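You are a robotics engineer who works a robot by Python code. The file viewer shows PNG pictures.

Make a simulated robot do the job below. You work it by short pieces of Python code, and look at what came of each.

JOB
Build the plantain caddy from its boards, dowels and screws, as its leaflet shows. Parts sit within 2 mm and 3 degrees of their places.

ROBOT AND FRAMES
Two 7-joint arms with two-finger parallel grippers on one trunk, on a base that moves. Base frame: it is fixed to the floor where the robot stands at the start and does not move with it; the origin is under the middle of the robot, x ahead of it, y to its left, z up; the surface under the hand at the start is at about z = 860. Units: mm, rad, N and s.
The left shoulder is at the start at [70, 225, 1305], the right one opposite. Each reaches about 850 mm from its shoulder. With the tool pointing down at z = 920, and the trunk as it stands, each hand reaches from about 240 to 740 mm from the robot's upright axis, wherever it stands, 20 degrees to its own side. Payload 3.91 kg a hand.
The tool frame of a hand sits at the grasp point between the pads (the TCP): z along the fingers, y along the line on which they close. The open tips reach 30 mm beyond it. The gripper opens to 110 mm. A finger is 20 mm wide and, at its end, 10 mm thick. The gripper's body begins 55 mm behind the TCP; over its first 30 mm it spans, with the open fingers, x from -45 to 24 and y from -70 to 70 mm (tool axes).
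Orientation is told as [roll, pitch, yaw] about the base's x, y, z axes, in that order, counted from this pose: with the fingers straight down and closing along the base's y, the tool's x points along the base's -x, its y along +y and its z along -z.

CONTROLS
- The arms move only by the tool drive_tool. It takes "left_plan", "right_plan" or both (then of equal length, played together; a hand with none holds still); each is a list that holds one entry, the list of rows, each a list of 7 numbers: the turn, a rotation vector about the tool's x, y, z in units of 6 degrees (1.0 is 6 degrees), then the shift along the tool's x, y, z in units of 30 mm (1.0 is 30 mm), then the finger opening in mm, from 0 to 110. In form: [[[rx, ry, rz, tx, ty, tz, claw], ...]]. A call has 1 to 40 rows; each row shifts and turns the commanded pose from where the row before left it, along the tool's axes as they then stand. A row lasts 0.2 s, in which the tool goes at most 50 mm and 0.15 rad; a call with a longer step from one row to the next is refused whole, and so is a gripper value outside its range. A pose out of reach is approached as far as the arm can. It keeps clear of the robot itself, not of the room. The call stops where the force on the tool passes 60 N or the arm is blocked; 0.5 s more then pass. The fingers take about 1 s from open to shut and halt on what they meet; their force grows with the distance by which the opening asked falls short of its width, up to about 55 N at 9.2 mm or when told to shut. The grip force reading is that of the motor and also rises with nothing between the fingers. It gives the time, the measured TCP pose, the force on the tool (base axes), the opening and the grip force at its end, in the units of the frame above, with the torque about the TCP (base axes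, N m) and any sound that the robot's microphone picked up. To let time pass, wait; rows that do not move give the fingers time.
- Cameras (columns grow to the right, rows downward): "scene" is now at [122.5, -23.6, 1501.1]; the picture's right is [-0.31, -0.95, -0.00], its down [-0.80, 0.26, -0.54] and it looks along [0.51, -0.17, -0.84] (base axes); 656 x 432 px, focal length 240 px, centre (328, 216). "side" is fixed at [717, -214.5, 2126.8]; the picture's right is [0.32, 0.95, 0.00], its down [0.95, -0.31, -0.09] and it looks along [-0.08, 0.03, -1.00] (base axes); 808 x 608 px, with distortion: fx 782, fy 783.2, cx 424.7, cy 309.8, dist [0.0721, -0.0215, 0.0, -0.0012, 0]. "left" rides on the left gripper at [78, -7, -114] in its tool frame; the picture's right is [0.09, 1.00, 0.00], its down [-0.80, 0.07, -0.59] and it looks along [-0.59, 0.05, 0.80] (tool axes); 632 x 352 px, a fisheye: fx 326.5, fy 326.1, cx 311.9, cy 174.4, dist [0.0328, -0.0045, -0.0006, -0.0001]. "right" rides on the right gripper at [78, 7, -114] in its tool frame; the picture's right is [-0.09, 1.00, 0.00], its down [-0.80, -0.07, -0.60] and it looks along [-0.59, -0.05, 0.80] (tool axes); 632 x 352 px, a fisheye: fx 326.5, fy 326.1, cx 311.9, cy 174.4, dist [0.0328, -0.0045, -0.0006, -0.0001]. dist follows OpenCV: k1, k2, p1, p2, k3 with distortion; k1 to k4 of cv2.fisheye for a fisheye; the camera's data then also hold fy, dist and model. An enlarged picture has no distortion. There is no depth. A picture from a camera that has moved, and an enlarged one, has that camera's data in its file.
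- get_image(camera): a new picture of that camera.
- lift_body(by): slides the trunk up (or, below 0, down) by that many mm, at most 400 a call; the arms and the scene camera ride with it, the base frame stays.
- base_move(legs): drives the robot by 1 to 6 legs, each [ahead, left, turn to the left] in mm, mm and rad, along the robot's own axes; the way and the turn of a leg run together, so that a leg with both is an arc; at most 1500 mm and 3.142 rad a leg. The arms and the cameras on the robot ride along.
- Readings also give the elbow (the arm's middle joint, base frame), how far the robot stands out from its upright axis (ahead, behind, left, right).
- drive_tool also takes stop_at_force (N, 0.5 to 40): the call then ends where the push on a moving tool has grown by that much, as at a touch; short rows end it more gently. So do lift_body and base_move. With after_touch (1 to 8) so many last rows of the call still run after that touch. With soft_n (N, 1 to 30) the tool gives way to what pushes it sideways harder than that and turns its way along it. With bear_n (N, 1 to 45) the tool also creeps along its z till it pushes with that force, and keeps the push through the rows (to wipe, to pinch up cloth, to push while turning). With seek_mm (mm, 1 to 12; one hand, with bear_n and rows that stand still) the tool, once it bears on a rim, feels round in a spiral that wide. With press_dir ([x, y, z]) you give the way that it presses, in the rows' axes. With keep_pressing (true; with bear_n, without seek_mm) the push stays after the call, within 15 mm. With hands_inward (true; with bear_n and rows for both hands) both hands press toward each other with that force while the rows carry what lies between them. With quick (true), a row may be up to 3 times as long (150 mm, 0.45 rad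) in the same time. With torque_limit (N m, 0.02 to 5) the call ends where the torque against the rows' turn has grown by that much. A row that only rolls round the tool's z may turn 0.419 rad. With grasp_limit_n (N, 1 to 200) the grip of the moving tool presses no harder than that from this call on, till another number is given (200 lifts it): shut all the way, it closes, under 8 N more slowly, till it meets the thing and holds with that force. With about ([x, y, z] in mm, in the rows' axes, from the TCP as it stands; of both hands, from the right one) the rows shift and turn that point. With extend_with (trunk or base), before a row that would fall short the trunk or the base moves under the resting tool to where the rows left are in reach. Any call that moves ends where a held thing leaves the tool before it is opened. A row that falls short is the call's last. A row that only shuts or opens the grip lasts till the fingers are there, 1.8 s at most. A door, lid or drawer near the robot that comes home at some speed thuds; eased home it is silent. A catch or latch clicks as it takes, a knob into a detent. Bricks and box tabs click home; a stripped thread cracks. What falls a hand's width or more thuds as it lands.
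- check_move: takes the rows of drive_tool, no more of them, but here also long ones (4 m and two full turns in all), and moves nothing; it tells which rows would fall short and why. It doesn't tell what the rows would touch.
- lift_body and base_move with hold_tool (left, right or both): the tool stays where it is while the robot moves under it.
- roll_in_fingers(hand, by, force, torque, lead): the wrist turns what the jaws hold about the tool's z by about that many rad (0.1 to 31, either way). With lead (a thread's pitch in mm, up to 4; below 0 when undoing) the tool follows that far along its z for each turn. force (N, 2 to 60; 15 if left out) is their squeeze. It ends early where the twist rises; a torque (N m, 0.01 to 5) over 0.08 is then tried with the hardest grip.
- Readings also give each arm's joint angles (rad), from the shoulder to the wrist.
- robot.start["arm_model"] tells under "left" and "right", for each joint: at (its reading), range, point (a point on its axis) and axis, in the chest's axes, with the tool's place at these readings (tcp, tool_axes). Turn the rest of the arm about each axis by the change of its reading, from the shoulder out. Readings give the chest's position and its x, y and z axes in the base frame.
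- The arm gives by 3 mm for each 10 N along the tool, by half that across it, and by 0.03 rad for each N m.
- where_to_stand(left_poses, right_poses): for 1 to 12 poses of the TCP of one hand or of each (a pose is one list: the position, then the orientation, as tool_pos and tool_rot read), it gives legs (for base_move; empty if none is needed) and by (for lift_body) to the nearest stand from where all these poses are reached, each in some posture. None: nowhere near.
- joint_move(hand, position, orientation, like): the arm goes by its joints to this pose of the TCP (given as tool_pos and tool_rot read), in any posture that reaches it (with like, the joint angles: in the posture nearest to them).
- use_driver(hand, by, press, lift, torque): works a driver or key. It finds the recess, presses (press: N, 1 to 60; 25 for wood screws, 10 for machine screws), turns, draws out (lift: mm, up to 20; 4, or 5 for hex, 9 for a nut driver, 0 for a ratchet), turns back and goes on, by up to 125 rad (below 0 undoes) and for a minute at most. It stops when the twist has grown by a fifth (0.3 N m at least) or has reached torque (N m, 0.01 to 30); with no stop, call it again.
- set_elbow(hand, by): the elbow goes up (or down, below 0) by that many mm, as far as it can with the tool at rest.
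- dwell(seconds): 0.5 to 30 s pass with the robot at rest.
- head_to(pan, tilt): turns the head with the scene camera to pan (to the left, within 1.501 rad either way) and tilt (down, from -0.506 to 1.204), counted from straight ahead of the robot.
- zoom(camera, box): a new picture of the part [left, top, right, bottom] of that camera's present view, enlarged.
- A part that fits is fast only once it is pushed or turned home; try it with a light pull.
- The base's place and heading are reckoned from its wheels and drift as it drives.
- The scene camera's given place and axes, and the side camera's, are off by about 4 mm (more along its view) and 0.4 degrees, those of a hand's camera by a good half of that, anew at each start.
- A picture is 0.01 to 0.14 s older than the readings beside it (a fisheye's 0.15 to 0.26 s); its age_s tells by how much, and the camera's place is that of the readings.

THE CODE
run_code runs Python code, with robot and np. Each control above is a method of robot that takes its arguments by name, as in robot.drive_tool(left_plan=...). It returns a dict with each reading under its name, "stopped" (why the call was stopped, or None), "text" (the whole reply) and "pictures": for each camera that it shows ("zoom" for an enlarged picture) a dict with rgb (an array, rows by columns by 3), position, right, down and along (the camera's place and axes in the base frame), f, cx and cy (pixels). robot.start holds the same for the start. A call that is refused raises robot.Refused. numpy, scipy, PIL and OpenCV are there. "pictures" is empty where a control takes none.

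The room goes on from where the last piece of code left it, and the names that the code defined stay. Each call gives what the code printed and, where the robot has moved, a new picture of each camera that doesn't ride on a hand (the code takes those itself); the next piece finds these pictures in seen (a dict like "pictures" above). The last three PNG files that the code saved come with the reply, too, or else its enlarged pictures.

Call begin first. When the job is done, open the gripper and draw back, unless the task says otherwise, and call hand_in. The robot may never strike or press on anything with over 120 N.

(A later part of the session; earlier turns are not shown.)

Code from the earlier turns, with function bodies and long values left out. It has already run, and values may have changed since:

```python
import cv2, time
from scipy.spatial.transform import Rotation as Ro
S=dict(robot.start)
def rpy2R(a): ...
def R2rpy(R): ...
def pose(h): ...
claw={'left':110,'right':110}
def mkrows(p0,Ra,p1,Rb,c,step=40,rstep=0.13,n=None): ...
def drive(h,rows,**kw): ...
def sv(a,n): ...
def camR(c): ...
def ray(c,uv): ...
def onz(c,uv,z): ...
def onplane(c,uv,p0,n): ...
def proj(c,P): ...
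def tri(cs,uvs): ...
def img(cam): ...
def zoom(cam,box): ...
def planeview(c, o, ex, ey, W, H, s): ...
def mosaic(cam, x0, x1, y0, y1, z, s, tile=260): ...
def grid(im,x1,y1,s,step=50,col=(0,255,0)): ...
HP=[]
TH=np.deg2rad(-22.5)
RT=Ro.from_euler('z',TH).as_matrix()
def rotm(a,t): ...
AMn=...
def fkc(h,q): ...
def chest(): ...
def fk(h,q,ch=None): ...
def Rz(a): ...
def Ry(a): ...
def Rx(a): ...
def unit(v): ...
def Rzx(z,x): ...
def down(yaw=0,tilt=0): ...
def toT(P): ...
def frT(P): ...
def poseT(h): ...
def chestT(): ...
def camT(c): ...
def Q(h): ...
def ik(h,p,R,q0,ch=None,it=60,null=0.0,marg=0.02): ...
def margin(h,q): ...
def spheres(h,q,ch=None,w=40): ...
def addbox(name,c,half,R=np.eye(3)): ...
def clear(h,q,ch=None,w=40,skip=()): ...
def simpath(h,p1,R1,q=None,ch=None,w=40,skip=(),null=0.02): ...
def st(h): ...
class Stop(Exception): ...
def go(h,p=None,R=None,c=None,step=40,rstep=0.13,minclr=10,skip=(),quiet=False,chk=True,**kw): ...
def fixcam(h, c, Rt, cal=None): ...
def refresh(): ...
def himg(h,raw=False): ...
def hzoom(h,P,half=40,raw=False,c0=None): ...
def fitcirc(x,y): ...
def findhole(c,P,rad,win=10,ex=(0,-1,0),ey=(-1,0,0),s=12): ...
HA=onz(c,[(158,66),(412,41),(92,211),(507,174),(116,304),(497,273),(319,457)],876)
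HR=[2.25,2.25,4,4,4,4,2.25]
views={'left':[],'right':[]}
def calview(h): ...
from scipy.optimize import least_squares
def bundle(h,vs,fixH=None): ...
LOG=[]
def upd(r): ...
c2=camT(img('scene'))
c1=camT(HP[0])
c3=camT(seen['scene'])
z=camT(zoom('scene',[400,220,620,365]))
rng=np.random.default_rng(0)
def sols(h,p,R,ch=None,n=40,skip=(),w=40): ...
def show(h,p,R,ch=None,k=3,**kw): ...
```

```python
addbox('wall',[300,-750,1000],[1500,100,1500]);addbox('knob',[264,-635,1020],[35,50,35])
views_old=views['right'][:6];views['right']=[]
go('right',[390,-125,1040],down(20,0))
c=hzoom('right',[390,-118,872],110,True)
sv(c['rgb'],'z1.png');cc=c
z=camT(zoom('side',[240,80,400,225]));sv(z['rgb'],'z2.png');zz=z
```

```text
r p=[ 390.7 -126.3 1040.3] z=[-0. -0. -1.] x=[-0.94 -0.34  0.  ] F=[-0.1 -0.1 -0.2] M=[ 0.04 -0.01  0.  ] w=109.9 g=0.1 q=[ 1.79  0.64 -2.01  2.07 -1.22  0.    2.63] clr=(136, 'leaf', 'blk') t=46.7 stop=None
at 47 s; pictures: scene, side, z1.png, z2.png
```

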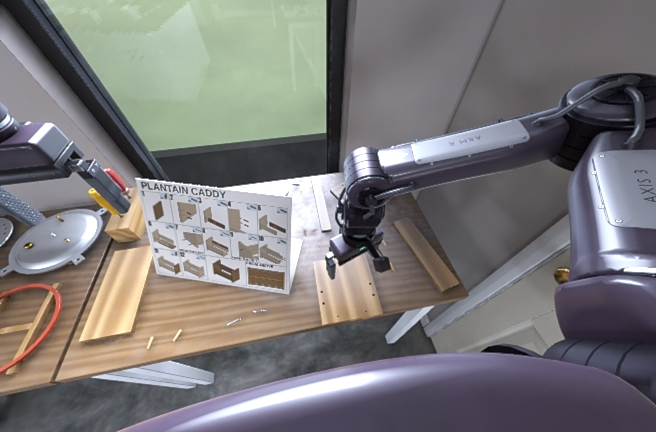

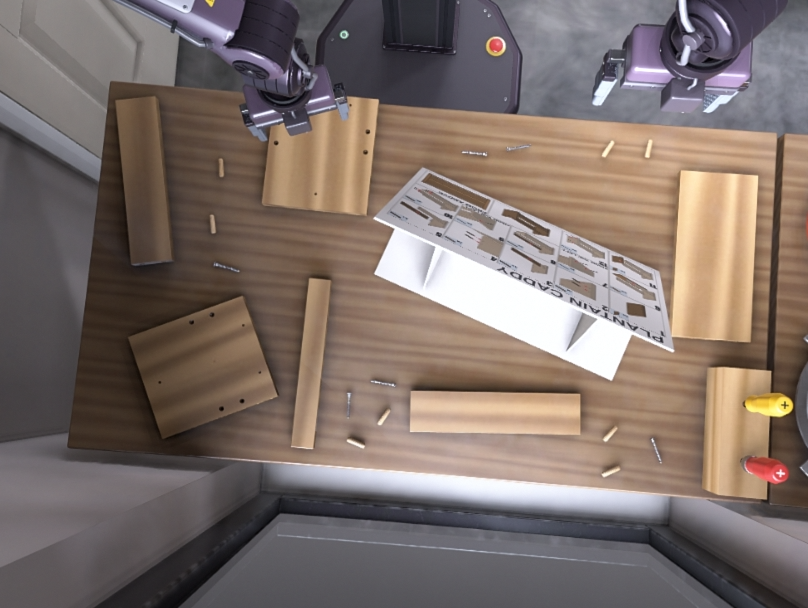

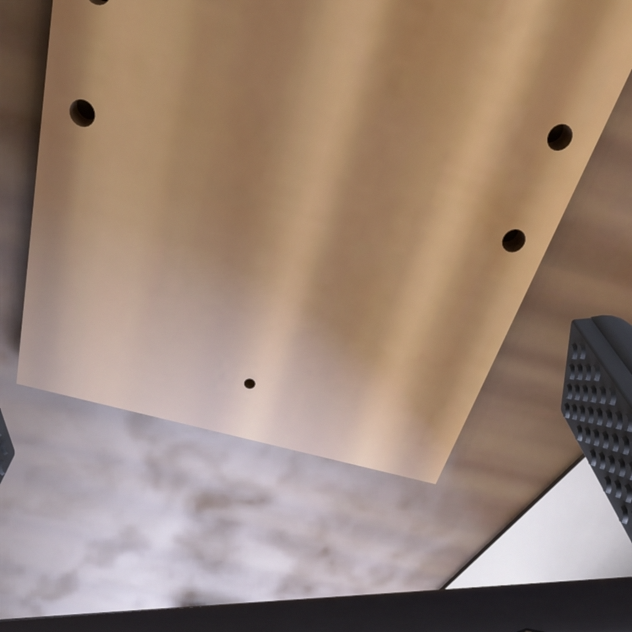

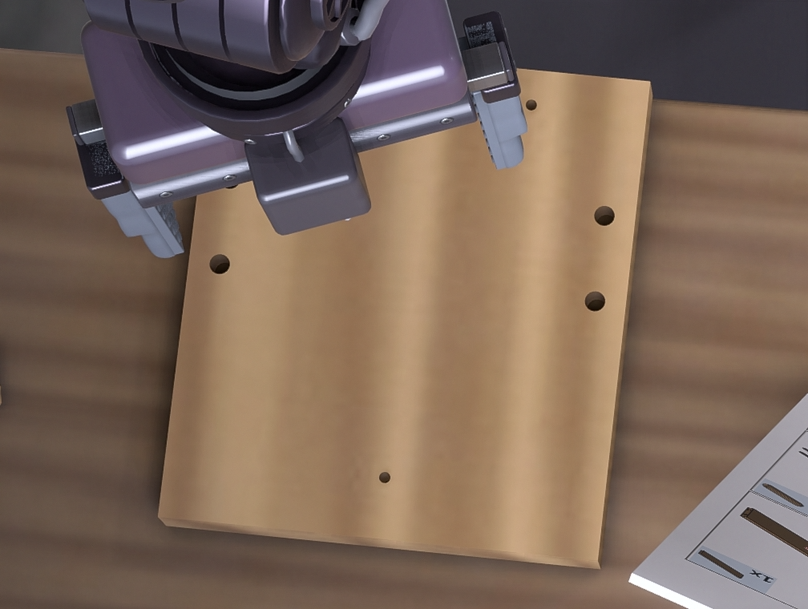

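```python
def rigid2(A,B):
    A=np.array(A)[:,:2];B=np.array(B)[:,:2];a=A-A.mean(0);b=B-B.mean(0)
    t=np.arctan2((a[:,0]*b[:,1]-a[:,1]*b[:,0]).sum(),(a*b).sum());R=Rz(np.rad2deg(t))
    return R,np.r_[B.mean(0)-R[:2,:2]@A.mean(0),0]
HA_old=HA.copy()
B=onz(cc,[(560,137),(82,113),(514,240),(250,384)],875)
R_,t_=rigid2(HA_old[[3,4,5,6]],B);HA=HA_old@R_.T+t_;HA[:,2]=875;print(HA)
print('side',onz(zz,[(604,215),(219,264),(595,301),(385,477)],875)-B)
_cv=calview
def calview(h):
    refresh();c0=himg(h,True);p,R=poseT(h);obs={}
    for i,P in enumerate(HA):
        uv=proj(c0,P)
        if not(20<uv[0]<612 and 5<uv[1]<185): continue
        c=hzoom(h,P,45,True,c0)
        X,r,e,im=findhole(c,P,HR[i],10)
        if e<0.12 and abs(r-HR[i])<0.4: obs[i]=(c,proj(c,X))
    print('   found',list(obs));views[h].append((p,R,obs))
    if not obs: raise Exception('no holes')
calview('right')
for yaw,tilt,cen,d in[(10,20,[350,-118,875],170),(60,0,[390,-120,875],100),(90,20,[375,-90,875],110),(110,-20,[375,-150,875],110),(180,0,[360,-120,875],200),(180,-20,[360,-120,875],140),(170,10,[370,-120,875],100)]:
    R=down(yaw,tilt)
    try:
        go('right',np.array(cen)-R@[10,0,d],R)
        calview('right')
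    except Stop as e: print('skip',yaw,tilt,e)
x=bundle('right',views['right']);print(x[:3],np.rad2deg(x[3:6]),x[6:20].reshape(7,2),x[20])
sv(img('right')['rgb'],'r.png')
```

```text
[[ 309.93 -159.62  875.  ]
 [ 311.12  -79.62  875.  ]
 [ 350.25 -193.09  875.  ]
 [ 352.19  -47.12  875.  ]
 [ 384.33 -193.76  875.  ]
 [ 386.28  -47.98  875.  ]
 [ 462.41 -121.64  875.  ]]
side [[-0.22  1.58  0.  ]
 [-2.34  1.94  0.  ]
 [-0.08  1.29  0.  ]
 [-2.14  0.46  0.  ]]
   found [3, 4, 5, 6]
skip 10 20 right hand would fall short: row 3 (row 3: joint 5, 7 at its end (1 is at the shoulder); short by 11.0 mm and 0.052 rad; the last pose is in reach with the trunk moved by 50.0 mm; with extend_with the robot looks for a place from which the rows are in reach)
r p=[ 395.5 -110.7  975.8] z=[-0.    0.01 -1.  ] x=[-0.5  -0.87 -0.01] F=[-0.4  0.6 -0.2] M=[-0.   -0.02 -0.01] w=109.9 g=0.0 q=[ 1.69  0.52 -2.15  1.94 -1.04 -0.09  1.9 ] clr=(106, 'leaf', 'blk') t=49.0 stop=None
   found [1, 3, 5, 6]
r p=[ 374.4 -116.7  981.4] z=[ 0.    0.34 -0.94] x=[-0.   -0.94 -0.34] F=[-0.   0.1 -0.1] M=[-0.03 -0.01  0.  ] w=109.9 g=0.1 q=[ 1.68  0.87 -2.19  2.09 -0.74 -0.05  1.12] clr=(140, 'leaf', 'fing') t=51.2 stop=None
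   found [1, 3, 5, 6]
r p=[ 358.8 -107.3  974.9] z=[ 0.12 -0.33 -0.94] x=[ 0.32 -0.88  0.34] F=[-0.  -0.2  0.1] M=[ 0.01 -0.01  0.01] w=109.9 g=0.1 q=[ 1.69  0.16 -2.18  1.96 -1.32 -0.15  1.44] clr=(97, 'leaf', 'body') t=53.9 stop=None
   found [0, 1, 2, 6]
r p=[ 349.3 -118.3 1075.3] z=[ 0.  0. -1.] x=[1.   0.01 0.  ] F=[-0.1 -0.4 -1.3] M=[ 0.01 -0.05 -0.01] w=109.9 g=0.1 q=[ 2.04  0.59 -2.16  2.27 -1.09  0.1   0.02] clr=(152, 'leaf', 'cam') t=56.8 stop=None
   found [0, 1, 2, 3, 5]
r p=[ 304.4 -120.7 1002.4] z=[ 0.34 -0.   -0.94] x=[ 0.94 -0.01  0.34] F=[-0.9 -0.3  0.6] M=[-0.01  0.03  0.  ] w=109.9 g=0.1 q=[ 1.73  0.44 -2.24  2.42 -1.17 -0.67  0.35] clr=(178, 'leaf', 'fing') t=58.4 stop=None
   found [0, 1, 2, 3, 4, 5]
r p=[ 377.6 -119.4  974.6] z=[-0.17  0.03 -0.98] x=[ 0.97 -0.17 -0.17] F=[ 0.4 -0.5 -0.5] M=[-0.02  0.01 -0.01] w=109.9 g=0.2 q=[ 1.68  0.56 -2.14  1.91 -1.06  0.1  -0.08] clr=(104, 'leaf', 'body') t=60.3 stop=None
   found [0, 1, 2, 3, 4, 5]
[ 0.37 -0.52] [0.22 0.26] 4
[-0.47  0.62] [0.11 0.08] 4
[-0.25 -0.14] [0.07 0.25] 4
[ 0.14 -0.15] [0.34 0.28] 4
[0.07 0.05] [0.14 0.24] 5
[-0.28  0.01] [0.07 0.1 ] 6
[0.35 0.12] [0.18 0.29] 6
[-3.79 -0.98 -2.19] [-0.57  0.79 -0.6 ] [[ 308.87 -157.07]
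 [ 309.24  -77.21]
 [ 349.67 -190.46]
 [ 350.53  -44.62]
 [ 383.94 -190.86]
 [ 384.44  -44.79]
 [ 461.07 -118.  ]] 876.6848138677271
at 61 s; pictures: scene, side, r.png
```

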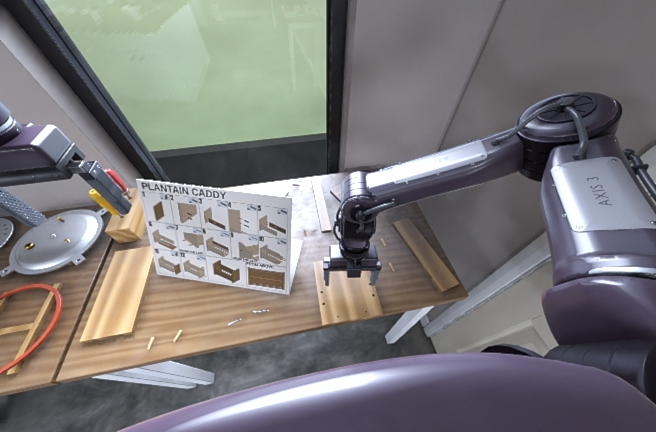

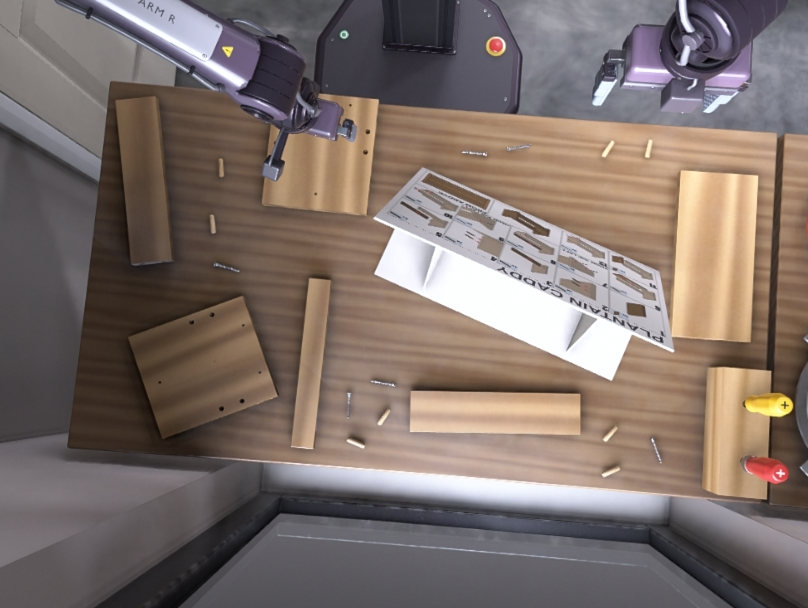

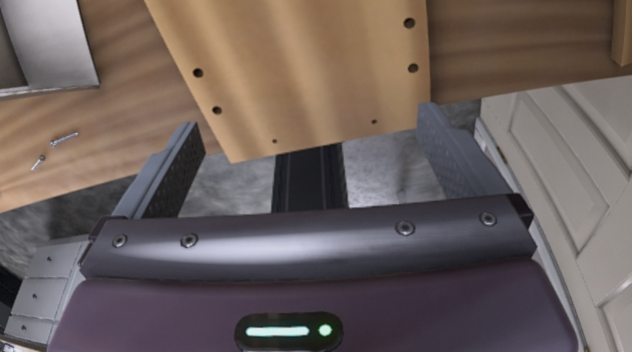

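```python
go('right',[380,-330,1050],down(140,0))
def grip(h,c,n=1,**kw):
    claw[h]=c;r=drive(h,[[0,0,0,0,0,0,float(c)]]*n,**kw);return r
def toolcam(h,box):
    # camera in tool frame (nominal mount, uncorrected)
    c=zoom(h,box);c0=img(h)
    sg=1 if h=='right' else -1
    Rm=NOMR[h];Rt=camR(c0)@Rm.T
    c=dict(c);c['position']=NOMP[h].copy()
    for k in('right','down','along'): c[k]=Rt.T@c[k]
    return c
for h in('left','right'):
    refresh();c=img(h);p,R=pose(h);print(R.T@(c['position']-p),np.round(R.T@camR(c),4).tolist())
NOMP={};NOMR={}
for h in('left','right'):
    c=img(h);p,R=pose(h);NOMP[h]=R.T@(c['position']-p);NOMR[h]=Ro.from_matrix(R.T@camR(c)).as_matrix()
FP={}
for w in(110,40,0):
    grip('right',w);refresh();FP['right',w]=(toolcam('right',[312-130,60,312+130,230]) if w==110 else toolcam('right',[312-60,90,312+60,210]),S['right_gripper_width']);print(st('right'))
sv(np.hstack([FP['right',w][0]['rgb'] for w in(110,40,0)]),'f.png')
uv=proj(camT(img('scene')),poseT('right')[0]);sv(zoom('scene',[uv[0]-55,uv[1]-50,uv[0]+55,uv[1]+22])['rgb'],'z1.png')
```

```text
r p=[ 379.2 -330.3 1049.6] z=[-0.  0. -1.] x=[ 0.77 -0.64 -0.  ] F=[-0.1 -0.   0. ] M=[-0.02  0.02  0.01] w=109.9 g=0.1 q=[ 1.98  1.31 -2.21  2.1  -1.31 -0.03 -0.12] clr=(71, 'wall', 'upper') t=62.5 stop=None
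[  77.11   -7.71 -113.66] [[0.0867, -0.802, -0.591], [0.9963, 0.0697, 0.0517], [-0.0001, -0.5933, 0.805]]
[  78.05    7.03 -114.88] [[-0.0871, -0.8006, -0.5928], [0.9961, -0.0705, -0.0511], [-0.0008, -0.5949, 0.8037]]
r p=[ 378.7 -331.  1049.6] z=[-0.  0. -1.] x=[ 0.77 -0.64 -0.  ] F=[ 0.1 -0.8  0.6] M=[ 0.01  0.   -0.01] w=109.9 g=0.1 q=[ 1.98  1.31 -2.21  2.1  -1.31 -0.03 -0.11] clr=(72, 'wall', 'upper') t=64.5 stop=None
r p=[ 378.4 -331.3 1049.5] z=[-0.  0. -1.] x=[ 0.77 -0.64 -0.  ] F=[ 0.4 -0.   0.5] M=[0.   0.   0.02] w=40.6 g=0.1 q=[ 1.98  1.31 -2.21  2.1  -1.31 -0.04 -0.12] clr=(72, 'wall', 'upper') t=66.2 stop=None
r p=[ 378.7 -331.4 1049.8] z=[-0.  0. -1.] x=[ 0.77 -0.64 -0.  ] F=[-0.8 -0.3 -0.6] M=[-0.01 -0.04 -0.03] w=0.2 g=38.1 q=[ 1.98  1.31 -2.21  2.1  -1.31 -0.03 -0.12] clr=(72, 'wall', 'upper') t=67.7 stop=None
at 68 s; pictures: scene, side, f.png, z1.png
```

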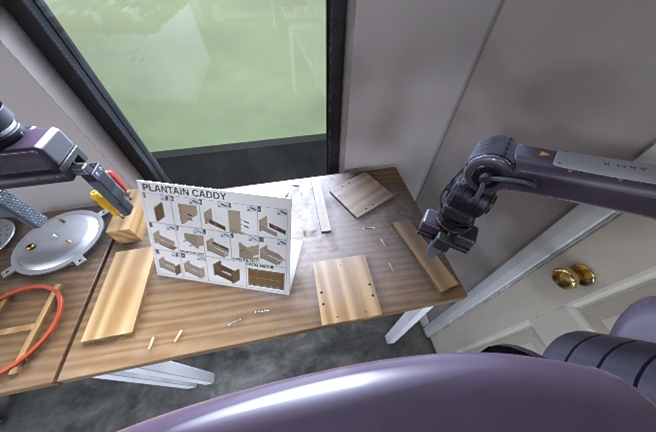

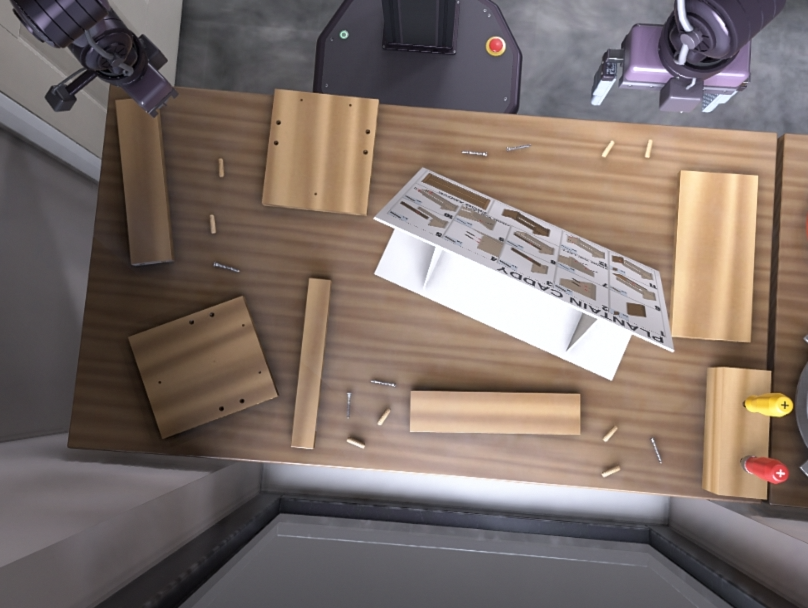

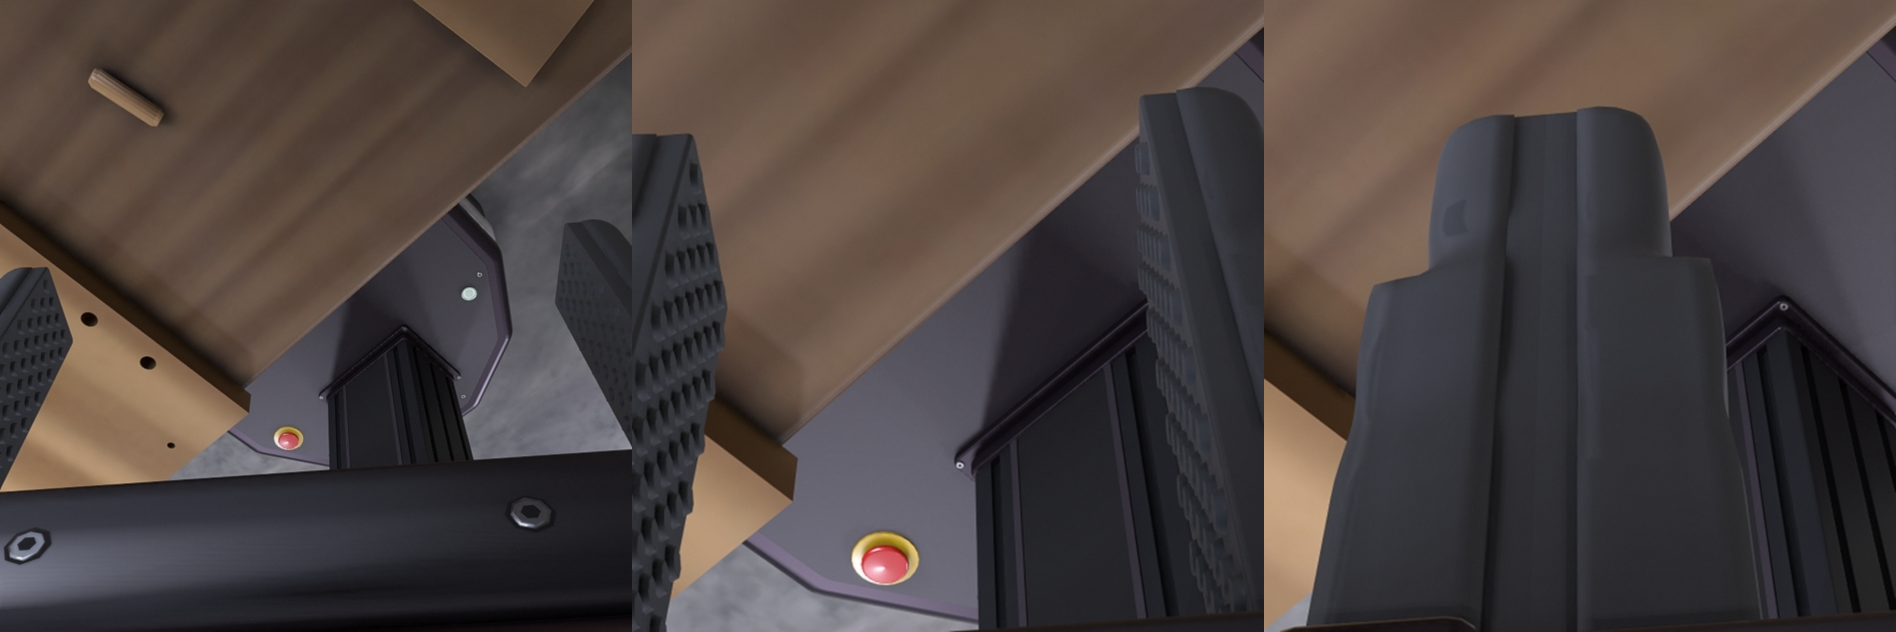

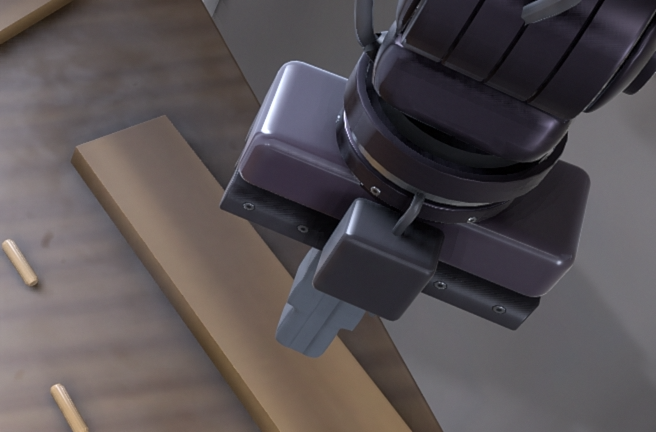

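```python
for i in range(3):
    refresh();c=img('right');print(S['right_tool_pos'],S['right_tool_rot'],c['position'],np.round(c['along'],4).tolist(),S['chest position'])
print('zero rows')
for i in range(5):
    grip('right',0);c=img('right');print(S['right_tool_pos'],S['right_tool_rot'],c['position'],np.round(c['along'],4).tolist(),S['chest position'],onz(camT(c),[300,100],876))
print('left rows')
for i in range(4):
    grip('left',100+10*(i%2));c=img('right');print(S['right_tool_pos'],S['right_tool_rot'],c['position'],np.round(c['along'],4).tolist(),S['chest position'],onz(camT(c),[300,100],876))
sv(c['rgb'],'r.png')
```

```text
[222.9, -451.1, 1049.8] [0.0, -0.001, 2.05] [ 252.8 -523.8 1164.6] [-0.2283, 0.5508, -0.8028] [2.7, -1.7, 1365.1]
[222.9, -451.1, 1049.8] [0.0, -0.001, 2.05] [ 252.8 -523.8 1164.6] [-0.2282, 0.5509, -0.8028] [2.7, -1.7, 1365.1]
[222.9, -451.1, 1049.8] [0.0, -0.001, 2.05] [ 252.8 -523.8 1164.6] [-0.2282, 0.5509, -0.8028] [2.7, -1.7, 1365.1]
zero rows
[225.2, -450.7, 1051.4] [0.0, -0.001, 2.051] [ 252.9 -522.1 1165. ] [-0.2278, 0.5505, -0.8032] [2.7, -1.7, 1365.1] [ 352.61 -288.6   876.  ]
[225.2, -450.7, 1051.4] [0.0, -0.001, 2.05] [ 253.  -522.1 1165. ] [-0.228, 0.5508, -0.8029] [2.7, -1.6, 1365.1] [ 352.57 -288.49  876.  ]
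[225.4, -450.8, 1051.7] [0.0, -0.001, 2.05] [ 253.1 -522.2 1165.2] [-0.2279, 0.5507, -0.803] [2.7, -1.7, 1365.1] [ 352.7 -288.5  876. ]
[225.4, -450.8, 1051.7] [0.0, -0.001, 2.05] [ 253.2 -522.2 1165.3] [-0.2278, 0.5506, -0.8031] [2.7, -1.7, 1365.1] [ 352.81 -288.45  876.  ]
[225.4, -450.8, 1051.7] [0.0, -0.001, 2.05] [ 253.2 -522.2 1165.3] [-0.2278, 0.5506, -0.8031] [2.7, -1.7, 1365.1] [ 352.82 -288.45  876.  ]
left rows
[225.4, -450.9, 1051.6] [0.0, -0.001, 2.05] [ 253.1 -522.2 1165.2] [-0.2278, 0.5507, -0.803] [2.7, -1.7, 1365.1] [ 352.73 -288.49  876.  ]
[225.4, -450.8, 1051.7] [0.0, -0.001, 2.05] [ 253.1 -522.2 1165.3] [-0.2278, 0.5506, -0.8031] [2.7, -1.6, 1365.1] [ 352.72 -288.49  876.  ]
[225.4, -450.8, 1051.7] [0.0, -0.001, 2.05] [ 253.1 -522.2 1165.3] [-0.2278, 0.5506, -0.8031] [2.7, -1.6, 1365.1] [ 352.72 -288.49  876.  ]
[225.4, -450.8, 1051.7] [0.0, -0.001, 2.05] [ 253.1 -522.2 1165.2] [-0.2277, 0.5506, -0.8031] [2.7, -1.7, 1365.1] [ 352.78 -288.51  876.  ]
at 75 s; pictures: scene, side, r.png
```

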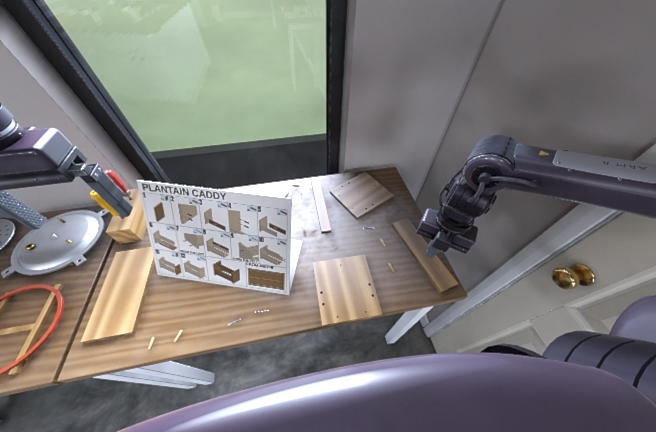

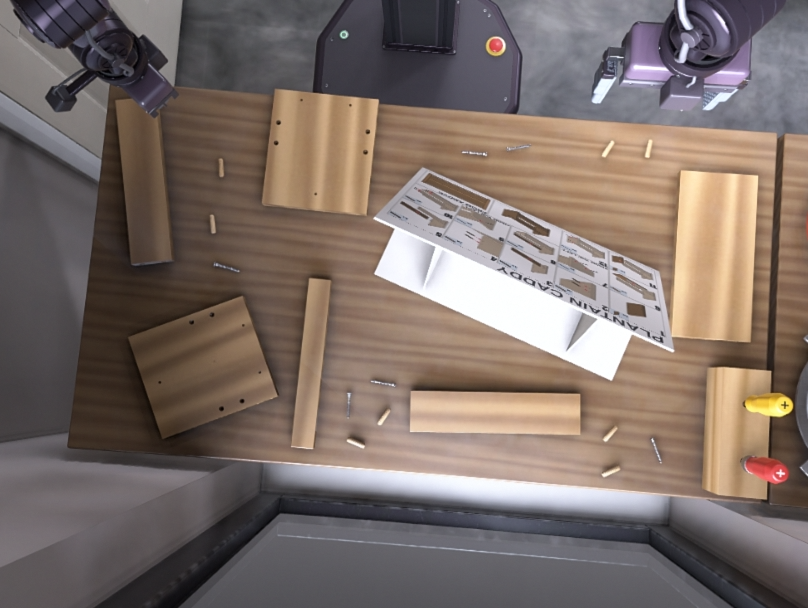

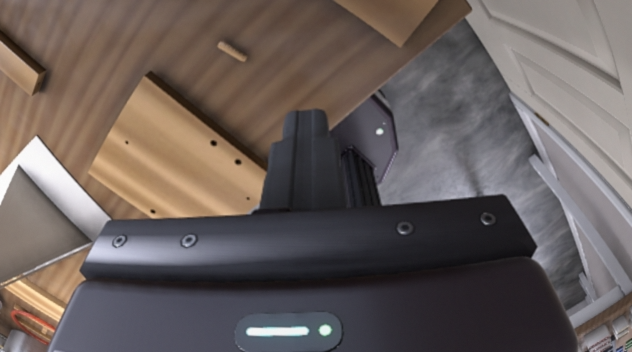

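```python
HA=np.c_[x[6:20].reshape(7,2),np.full(7,x[20])]
go('left',[330,100,1200],down(-60,0))
for yaw,tilt,cen,d in[(-60,0,[385,-110,876],190),(-10,0,[380,-120,876],150),(-10,15,[370,-120,876],120),(-90,15,[370,-150,876],130),(-100,-12,[370,-110,876],120),(-150,0,[360,-130,876],110),(-180,-20,[360,-120,876],140),(-180,5,[360,-120,876],200)]:
    R=down(yaw,tilt)
    try:
        go('left',np.array(cen)-R@[10,0,d],R)
        calview('left')
    except Stop as e: print('skip',yaw,tilt,e)
def bundle2(sets):
    # sets: list of (hand, views, index of hole set)
    nv=sum(len(s[1]) for s in sets)
    def un(x): return {'left':x[:6],'right':x[6:12]},[np.c_[x[13+14*k:27+14*k].reshape(7,2),np.full(7,x[12])] for k in range(2)],x[41:].reshape(-1,6)
    def res(x):
        cal,H,nz=un(x);o=[];j=0
        for h,vs,k in sets:
            for p,R,obs in vs:
                for i,(c,uv) in obs.items():
                    c=dict(c);c['position']=(c['position']+p+R@NP[h])/2
                    cc=fixcam(h,c,R,cal[h]+nz[j]);o.append((proj(cc,H[k][i])-uv)/c['f']*np.linalg.norm(H[k][i]-cc['position'])/0.05)
                j+=1
        return np.r_[np.ravel(o),(nz/np.r_[[0.35]*3,[0.0006]*3]).ravel(),x[:12]/np.tile(np.r_[[2.]*3,[0.004]*3],2)]
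    x0=np.r_[np.zeros(12),876,HA_old[:,:2].ravel(),HA[:,:2].ravel(),np.zeros(6*nv)]
    sc=np.r_[np.tile([1,1,1,.003,.003,.003],2),np.ones(29),np.tile([1,1,1,.003,.003,.003],nv)]
    s=least_squares(res,x0,x_scale=sc);cov=np.linalg.inv(s.jac.T@s.jac)
    print('chi2',2*s.cost,len(s.fun)-len(x0),'sd',np.sqrt(np.diag(cov))[:13]*np.r_[np.tile([1,1,1,57,57,57],2),1])
    return un(s.x)
NP={}
for h in('left','right'):
    d=np.array([R.T@(list(o.values())[0][0]['position']-p) for p,R,o in views[h]+(views_old if h=='right' else [])]);print(d.mean(0),d.std(0))
    NP[h]=np.array([78,7 if h=='right' else -7,-114.])
cal,H2,nz=bundle2([('right',views_old,0),('right',views['right'],1),('left',views['left'],1)])
for h in cal: print(h,cal[h][:3],np.rad2deg(cal[h][3:]))
print(H2[1],nz[:,:3].std(0),nz[:,3:].std(0)*1000)
sv(img('left')['rgb'],'l.png')
```

```text
l p=[ 330.9   99.4 1201.8] z=[ 0.  0. -1.] x=[-0.5   0.87  0.  ] F=[0.5 1.  0.7] M=[-0.01 -0.    0.01] w=110.2 g=0.1 q=[ 2.45  0.55 -2.04  2.33 -1.08  0.55  2.25] clr=(207, 'leafrib', 'fing') t=78.0 stop=None
l p=[ 391.  -119.2 1065.6] z=[ 0.  0. -1.] x=[-0.5   0.87  0.  ] F=[-0.8  0.2  1.4] M=[-0.03 -0.04  0.  ] w=110.2 g=0.0 q=[ 1.98 -0.25 -2.08  1.56 -0.96  0.4   2.34] clr=(116, 'leaf', 'body') t=79.9 stop=None
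   found [0, 2, 4, 6]
l p=[ 389.6 -120.7 1025.8] z=[-0.   -0.01 -1.  ] x=[-0.99  0.17  0.  ] F=[-0.4 -0.2  0. ] M=[-0.04  0.06 -0.03] w=110.2 g=0.0 q=[ 1.66 -0.18 -1.88  1.45 -1.25  0.12  3.02] clr=(116, 'leaf', 'body') t=82.4 stop=None
   found [2, 3, 4, 5, 6]
skip -10 15 left hand would fall short: row 2 (row 2: joint 5, 7 at its end (1 is at the shoulder); short by 24.0 mm and 0.122 rad; another posture of the arm reaches the last pose; with extend_with the robot looks for a place from which the rows are in reach)
l p=[ 369.3 -125.  1005.4] z=[-0.   -0.26 -0.97] x=[ 0.    0.97 -0.26] F=[-0.6 -0.3 -0.1] M=[ 0.02 -0.05  0.  ] w=110.2 g=0.0 q=[ 1.76 -0.07 -2.1   1.7  -0.75  0.07  1.77] clr=(118, 'leaf', 'body') t=85.5 stop=None
   found [0, 2, 4, 6]
skip -100 -12 left hand would fall short: row 3, 4 (row 3: the arm would meet the robot's body; short by 3.0 mm and 0.07 rad; no clear posture reaches the last pose from here; it does with the base 0.0 mm ahead and -100.0 to the left; it does with the tool turned by [-0.14, -0.209, -0.052] rad about the base axes; with extend_with the robot looks for a place from which the rows are in reach)
l p=[ 351.6 -135.5  984. ] z=[-0.  0. -1.] x=[ 0.87  0.5  -0.  ] F=[-0.2  0.   0.5] M=[ 0.   -0.01 -0.01] w=110.2 g=0.1 q=[ 1.69 -0.3  -2.05  1.48 -1.06  0.16  0.74] clr=(117, 'leaf', 'cam') t=88.2 stop=None
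   found [0, 1, 2, 3, 4]
l p=[ 302.3 -120.2 1005.3] z=[ 0.35 -0.   -0.94] x=[ 0.94 -0.01  0.35] F=[-0.   0.5 -0.5] M=[0.01 0.02 0.  ] w=110.2 g=0.1 q=[ 1.59 -0.35 -1.95  1.75 -1.36 -0.36  0.54] clr=(180, 'leaf', 'fing') t=90.6 stop=None
   found [0, 1, 2, 3, 4, 5]
l p=[ 366.  -119.9 1075.5] z=[-0.09 -0.01 -1.  ] x=[ 1.   -0.   -0.09] F=[-0.1  0.2 -0.3] M=[-0.01 -0.   -0.04] w=110.2 g=0.0 q=[ 1.77 -0.16 -1.84  1.53 -1.26  0.29  0.11] clr=(133, 'leaf', 'cam') t=92.5 stop=None
   found [0, 1, 2, 3, 4, 5]
[  76.99   -6.42 -112.88] [1.44 1.   1.09]
[  77.26    7.42 -114.58] [1.09 0.86 0.93]
chi2 176.80663972769105 153 sd [0.29 0.37 0.7  0.07 0.04 0.1  0.23 0.25 0.65 0.04 0.03 0.1  0.51]
left [ 1.45  0.24 -5.33] [ 0.07 -0.34 -0.36]
right [-1.18  1.81 -0.3 ] [-0.1   0.11  0.03]
[[ 309.34 -157.04  876.63]
 [ 310.5   -77.32  876.63]
 [ 349.73 -190.51  876.63]
 [ 351.84  -45.04  876.63]
 [ 383.6  -191.03  876.63]
 [ 385.72  -45.55  876.63]
 [ 461.37 -119.4   876.63]] [0.47 0.48 0.37] [0.39 0.3  0.51]
at 93 s; pictures: scene, side, l.png
```

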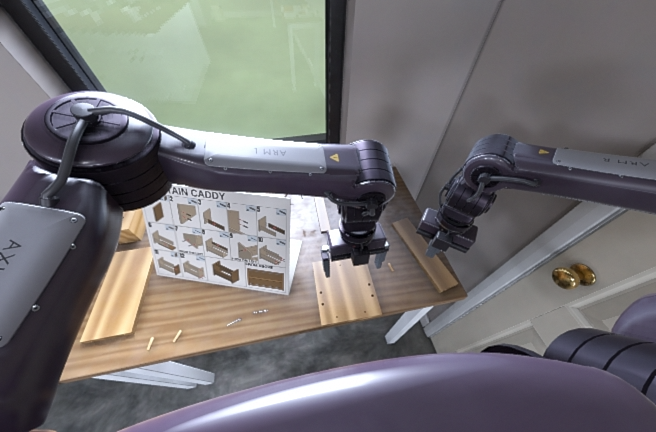

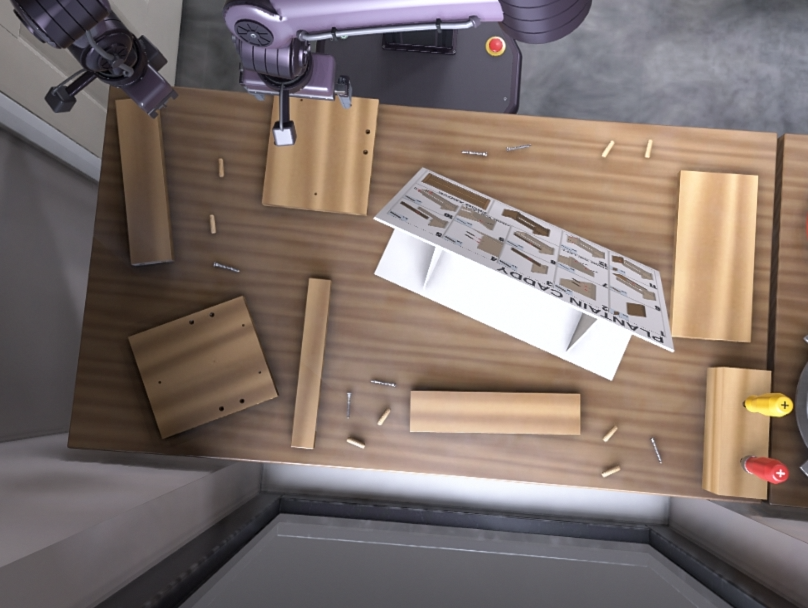

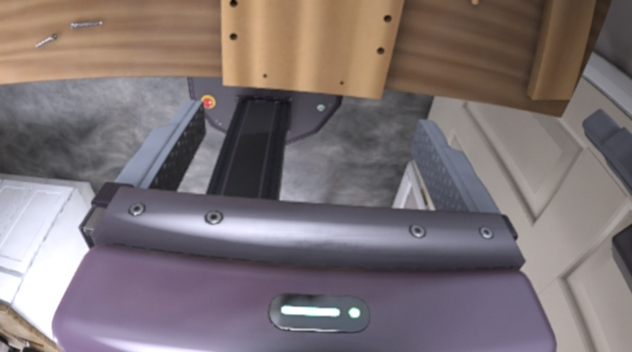

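```python
def bundle2(sets,al=0.0,sp=0.35):
    nv=sum(len(s[1]) for s in sets)
    def un(x): return {'left':x[:6],'right':x[6:12]},[np.c_[x[13+14*k:27+14*k].reshape(7,2),np.full(7,x[12])] for k in range(2)],x[41:].reshape(-1,6)
    def res(x):
        cal,H,nz=un(x);o=[];j=0
        for h,vs,k in sets:
            for p,R,obs in vs:
                for i,(c,uv) in obs.items():
                    c=dict(c);c['position']=c['position']*(1-al)+al*(p+R@NP[h])
                    cc=fixcam(h,c,R,cal[h]+nz[j]);o.append((proj(cc,H[k][i])-uv)/c['f']*np.linalg.norm(H[k][i]-cc['position'])/0.05)
                j+=1
        return np.r_[np.ravel(o),(nz/np.r_[[sp]*3,[0.0006]*3]).ravel(),x[:12]/np.tile(np.r_[[2.]*3,[0.004]*3],2)]
    x0=np.r_[np.zeros(12),876,HA_old[:,:2].ravel(),HA[:,:2].ravel(),np.zeros(6*nv)]
    sc=np.r_[np.tile([1,1,1,.003,.003,.003],2),np.ones(29),np.tile([1,1,1,.003,.003,.003],nv)]
    s=least_squares(res,x0,x_scale=sc,max_nfev=6)
    print('chi2',2*s.cost,len(s.fun)-len(x0))
    return un(s.x)
FIT={}
for al in(0,0.25,1):
    cal,H2,nz=bundle2([('right',views_old,0),('right',views['right'],1),('left',views['left'],1)],al);FIT[al]=(cal,H2)
    for h in cal: print(al,h,cal[h][:3],np.rad2deg(cal[h][3:]))
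    print(H2[1][0],nz[:,:3].std(0),nz[:,3:].std(0)*1000)
for h,sg in(('left',-1),('right',1)):
    a=np.deg2rad(36.45);b=np.deg2rad(5)*sg
    rt=np.array([-np.sin(b),np.cos(b),0]);al_=np.array([-np.sin(a)*np.cos(b),-np.sin(a)*np.sin(b),np.cos(a)])
    NOMR[h]=np.array([rt,np.cross(al_,rt),al_]).T;NOMP[h]=NP[h].copy()
print(NOMR)
grip('right',110);refresh()
ims=[];FC={}
for h in('left','right'):
    c0=img(h);c0=dict(c0);c0['position']=NOMP[h];c0['right'],c0['down'],c0['along']=NOMR[h].T
    row=[]
    for s in(-1,1):
        uv=proj(c0,[0,s*55,30]);c=toolcam(h,[uv[0]-32,uv[1]-32,uv[0]+32,uv[1]+32]);FC[h,s]=c
        im=c['rgb'].copy();im=np.clip(im.astype(float)*1.5,0,255).astype(np.uint8)
        for al,col in((0,(0,255,0)),(0.25,(255,0,0))):
            cc=fixcam(h,c,np.eye(3),FIT[al][0][h])
            P=[[10,s*55,0],[10,s*55,30],[-10,s*55,30],[-10,s*55,0]]
            cv2.polylines(im,[np.int32(proj(cc,P)*16)],False,col,1,cv2.LINE_AA,4)
        row.append(im)
    ims.append(np.hstack(row))
sv(np.vstack(ims),'f.png')
```

```text
chi2 292.21926587203023 153
0 left [ 1.57 -0.17 -4.21] [ 0.09 -0.36 -0.43]
0 right [-1.14  1.7   1.28] [-0.1   0.1  -0.04]
[ 309.29 -157.07  876.49] [0.66 0.59 0.67] [0.47 0.47 0.53]
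chi2 215.42227097528436 153
0.25 left [ 1.51  0.04 -4.77] [ 0.08 -0.35 -0.39]
0.25 right [-1.16  1.75  0.5 ] [-0.1   0.11 -0.01]
[ 309.31 -157.06  876.56] [0.53 0.52 0.5 ] [0.41 0.36 0.52]
chi2 213.83445898562533 153
1 left [ 1.33  0.65 -6.47] [ 0.05 -0.32 -0.28]
1 right [-1.22  1.91 -1.9 ] [-0.11  0.12  0.11]
[ 309.38 -157.02  876.75] [0.6  0.53 0.36] [0.41 0.42 0.51]
{'left': array([[ 0.09, -0.8 , -0.59],
       [ 1.  ,  0.07,  0.05],
       [ 0.  , -0.59,  0.8 ]]), 'right': array([[-0.09, -0.8 , -0.59],
       [ 1.  , -0.07, -0.05],
       [ 0.  , -0.59,  0.8 ]])}
at 96 s; pictures: scene, side, f.png
```

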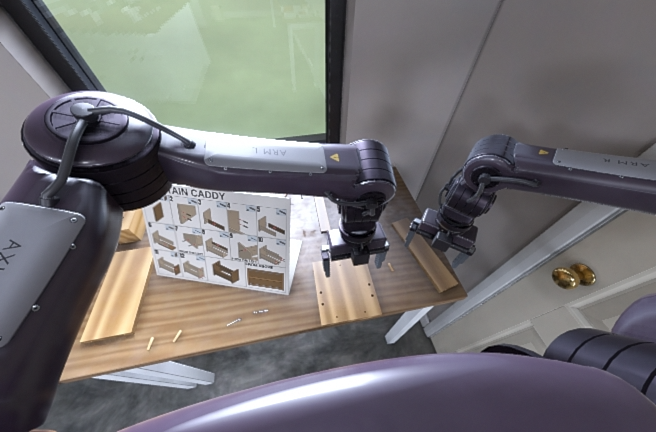

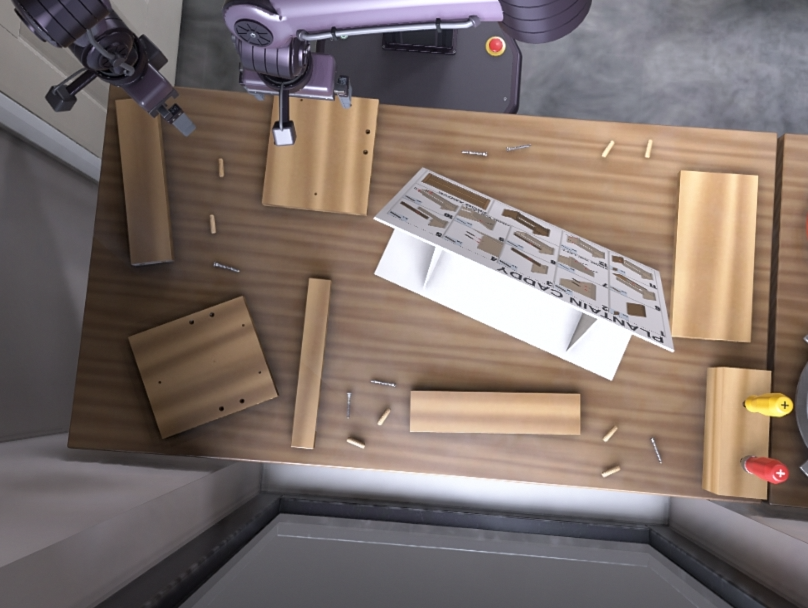

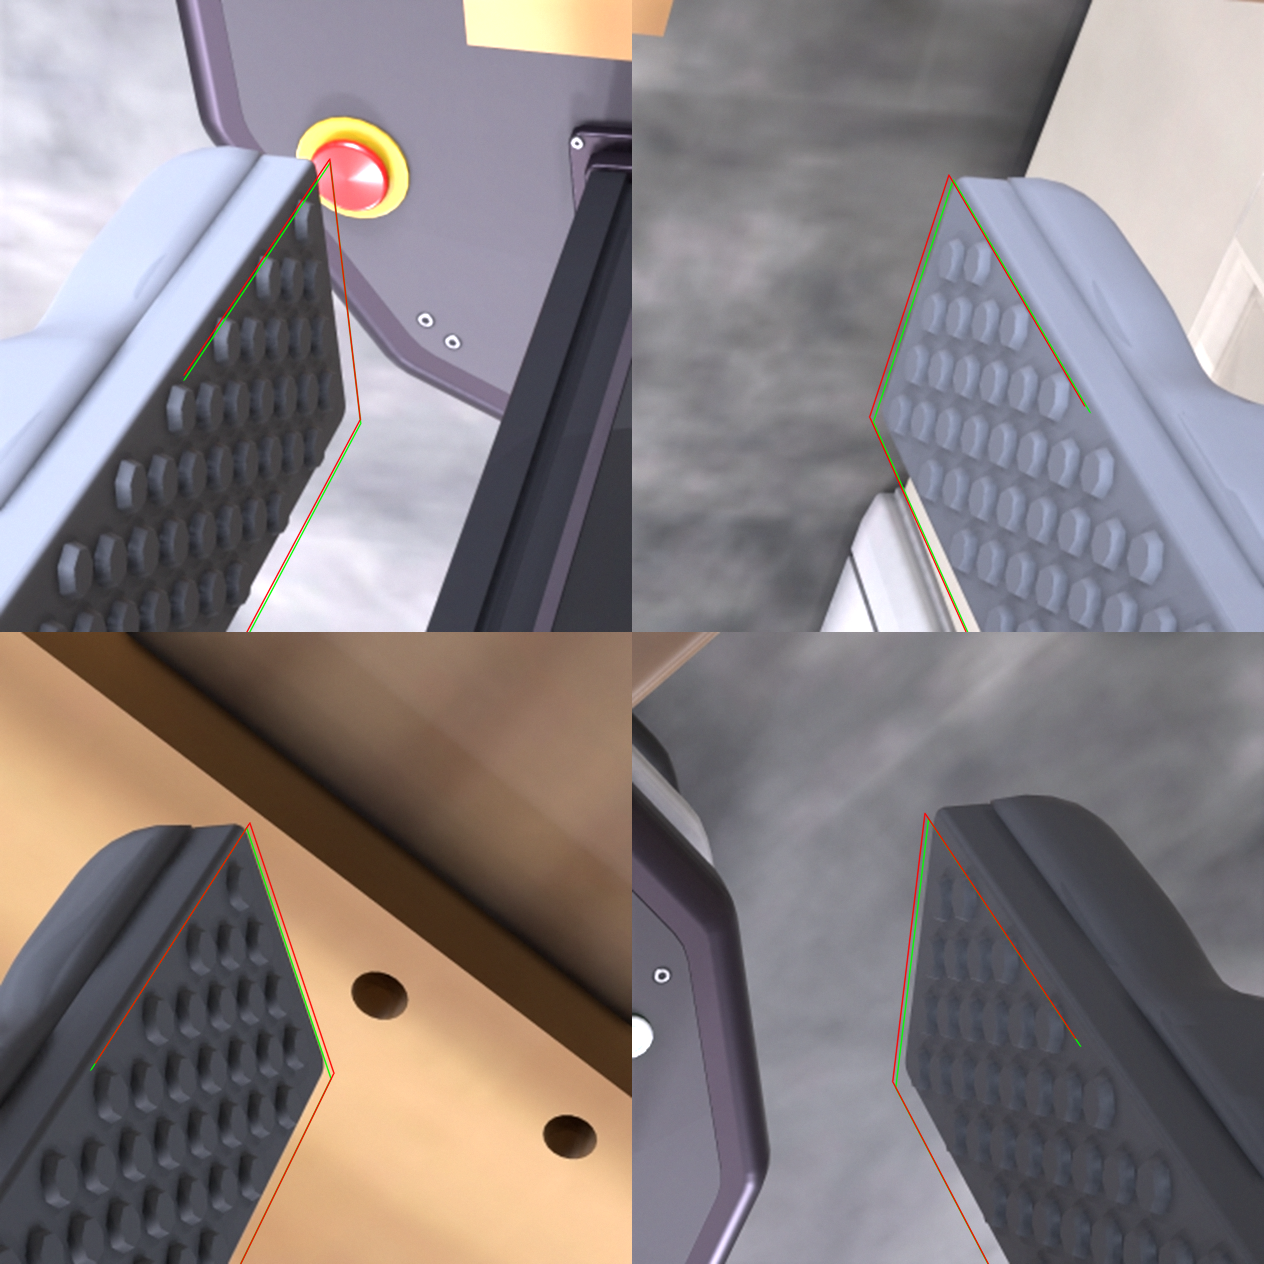

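```python
obsF={('left',-1):[(316,158),(346,412)],('left',1):[(326,176),(246,412)],('right',-1):[(243,190),(325,436)],('right',1):[(305,174),(272,440)]}
base={h:(FIT[0.25][0][h]*2+FIT[1][0][h])/3 for h in('left','right')}
def rf(x):
    o=[]
    for (h,s),uv in obsF.items():
        cal=base[h].copy();cal[:3]+=x[:3] if h=='left' else x[3:6]
        w=(110.2 if h=='left' else 109.9)/2+x[6]
        o+=list(((proj(fixcam(h,FC[h,s],np.eye(3),cal),[[10,s*w,30+x[7]],[-10,s*w,30+x[7]]])-uv)/2).ravel())
    return np.r_[o,x[:6]/np.tile([.3,.35,.7],2),(x[6]-.5)/.3,x[7]/.3]
s=least_squares(rf,np.zeros(8));print(s.x,s.fun)
CAL={h:base[h]+np.r_[s.x[:3] if h=='left' else s.x[3:6],0,0,0] for h in base};print(CAL)
def est(h,c=None):
    # best tool pose: mean of the reading and the one implied by the camera data
    c=camT(img(h)) if c is None else c
    R=Ro.from_matrix(camR(c)@NOMR[h].T).as_matrix();p,Rr=poseT(h)
    return (p+c['position']-R@NOMP[h])/2,R
def himg(h):
    c=camT(img(h));p,R=est(h,c);c['position']=p+R@NOMP[h]
    c=fixcam(h,c,R);c['tool']=(p,R);return c
def hzoom(h,P,half=40,c0=None):
    c0=c0 or himg(h);uv=proj(c0,P);p,R=c0['tool']
    uv=np.clip(uv,[half,half],[632-half,352-half])
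    c=camT(zoom(h,[uv[0]-half,uv[1]-half,uv[0]+half,uv[1]+half]));c['position']=p+R@NOMP[h]
    c=fixcam(h,c,R);c['tool']=(p,R);return c
def rel(h,d=(0,0,0),rv=(0,0,0),n=None,c=None,step=30,quiet=True,tail=0,**kw):
    # relative move in table axes (rv in degrees)
    if c is not None: claw[h]=c
    p,R=poseT(h);R1=Ro.from_rotvec(np.deg2rad(rv)).as_matrix()@R
    rows=mkrows(p,R,p+np.array(d,float),R1,claw[h],step,0.1,n)+[[0,0,0,0,0,0,float(claw[h])]]*tail
    r=drive(h,rows,**kw)
    if not quiet: print(st(h))
    if r['stopped'] and 'stop_at_force' not in kw and 'bear_n' not in kw: raise Stop(r['stopped'])
    return r
def FT(h): return np.array(S.get(h+'_mean force') if (h+'_mean force') in S['text'] else S[h+'_force'])@RT
go('left',[330,150,1150],down(-120,0))
go('right',[470,-335,930],down(90,0),c=0)
print(est('right')[0])
r=rel('right',[0,0,-30],n=2);print(est('right')[0])
r=rel('right',[0,0,-16],n=16,stop_at_force=3);print(st('right'),est('right')[0])
refresh();print(FT('right'),est('right')[0])
for i in range(3):
    rel('right',[0,0,-1],n=1,tail=3);print(FT('right'),est('right')[0])
rel('right',[0,0,20],tail=2);print(FT('right'),est('right')[0])
```

```text
[ 0.23 -0.06 -0.17  0.03 -0.13  0.04  0.93  0.02] [-0.37 -1.12  0.43  1.69 -0.19 -1.6   0.14  0.92 -0.55 -1.55  0.64  0.19 -0.14  0.22 -0.05  1.17  0.77 -0.17 -0.24  0.1  -0.38  0.05  1.44  0.08]
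{'left': array([ 1.68,  0.18, -5.5 ,  0.  , -0.01, -0.01]), 'right': array([-1.15,  1.67, -0.26, -0.  ,  0.  ,  0.  ])}
l p=[ 330.4  150.6 1151.8] z=[-0.    0.01 -1.  ] x=[0.5  0.87 0.01] F=[-0.6 -0.   0.8] M=[-0.01 -0.02  0.01] w=110.2 g=0.0 q=[ 2.17  0.76 -1.98  2.39 -1.28  0.3   1.04] clr=(180, 'leafrib', 'fing') t=98.3 stop=None
r p=[ 467.3 -334.4  931.2] z=[ 0.  0. -1.] x=[ 0. -1. -0.] F=[ 0.4 -0.2 -0.3] M=[ 0.02  0.01 -0.02] w=0.2 g=40.4 q=[ 1.54  0.98 -2.11  1.58 -1.01 -0.02  0.61] clr=(119, 'wall', 'upper') t=100.3 stop=None
[ 466.36 -334.44  930.77]
[ 467.58 -334.36  900.48]
  >> stopped in row 14 (right hand): the force on the tool changed by as much as was asked; the commanded pose now lies on the row's line, as far along as the tool got
r p=[ 468.  -335.   890.7] z=[-0.  0. -1.] x=[ 0. -1. -0.] F=[1.2 0.5 0.4] M=[-0.02  0.   -0.01] w=0.2 g=40.6 q=[ 1.47  0.92 -2.15  1.5  -0.91 -0.02  0.6 ] clr=(82, 'table', 'body') t=104.5 stop=stopped in row 14 (right hand): the force on the tool changed by as much as was asked; the commanded pose now lies on the row's line, as far along as the tool got [ 467.48 -334.75  890.42]
[-0.14 -0.01  0.28] [ 467.46 -334.81  890.37]
[-0.47 -0.82  2.49] [ 467.43 -334.77  890.35]
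[-1.43 -1.41  5.25] [ 467.43 -334.78  890.35]
[-1.98 -1.63  7.66] [ 467.88 -335.07  890.7 ]
[-0.18 -0.52  0.23] [ 468.3  -334.83  906.7 ]
at 109 s; pictures: scene, side
```

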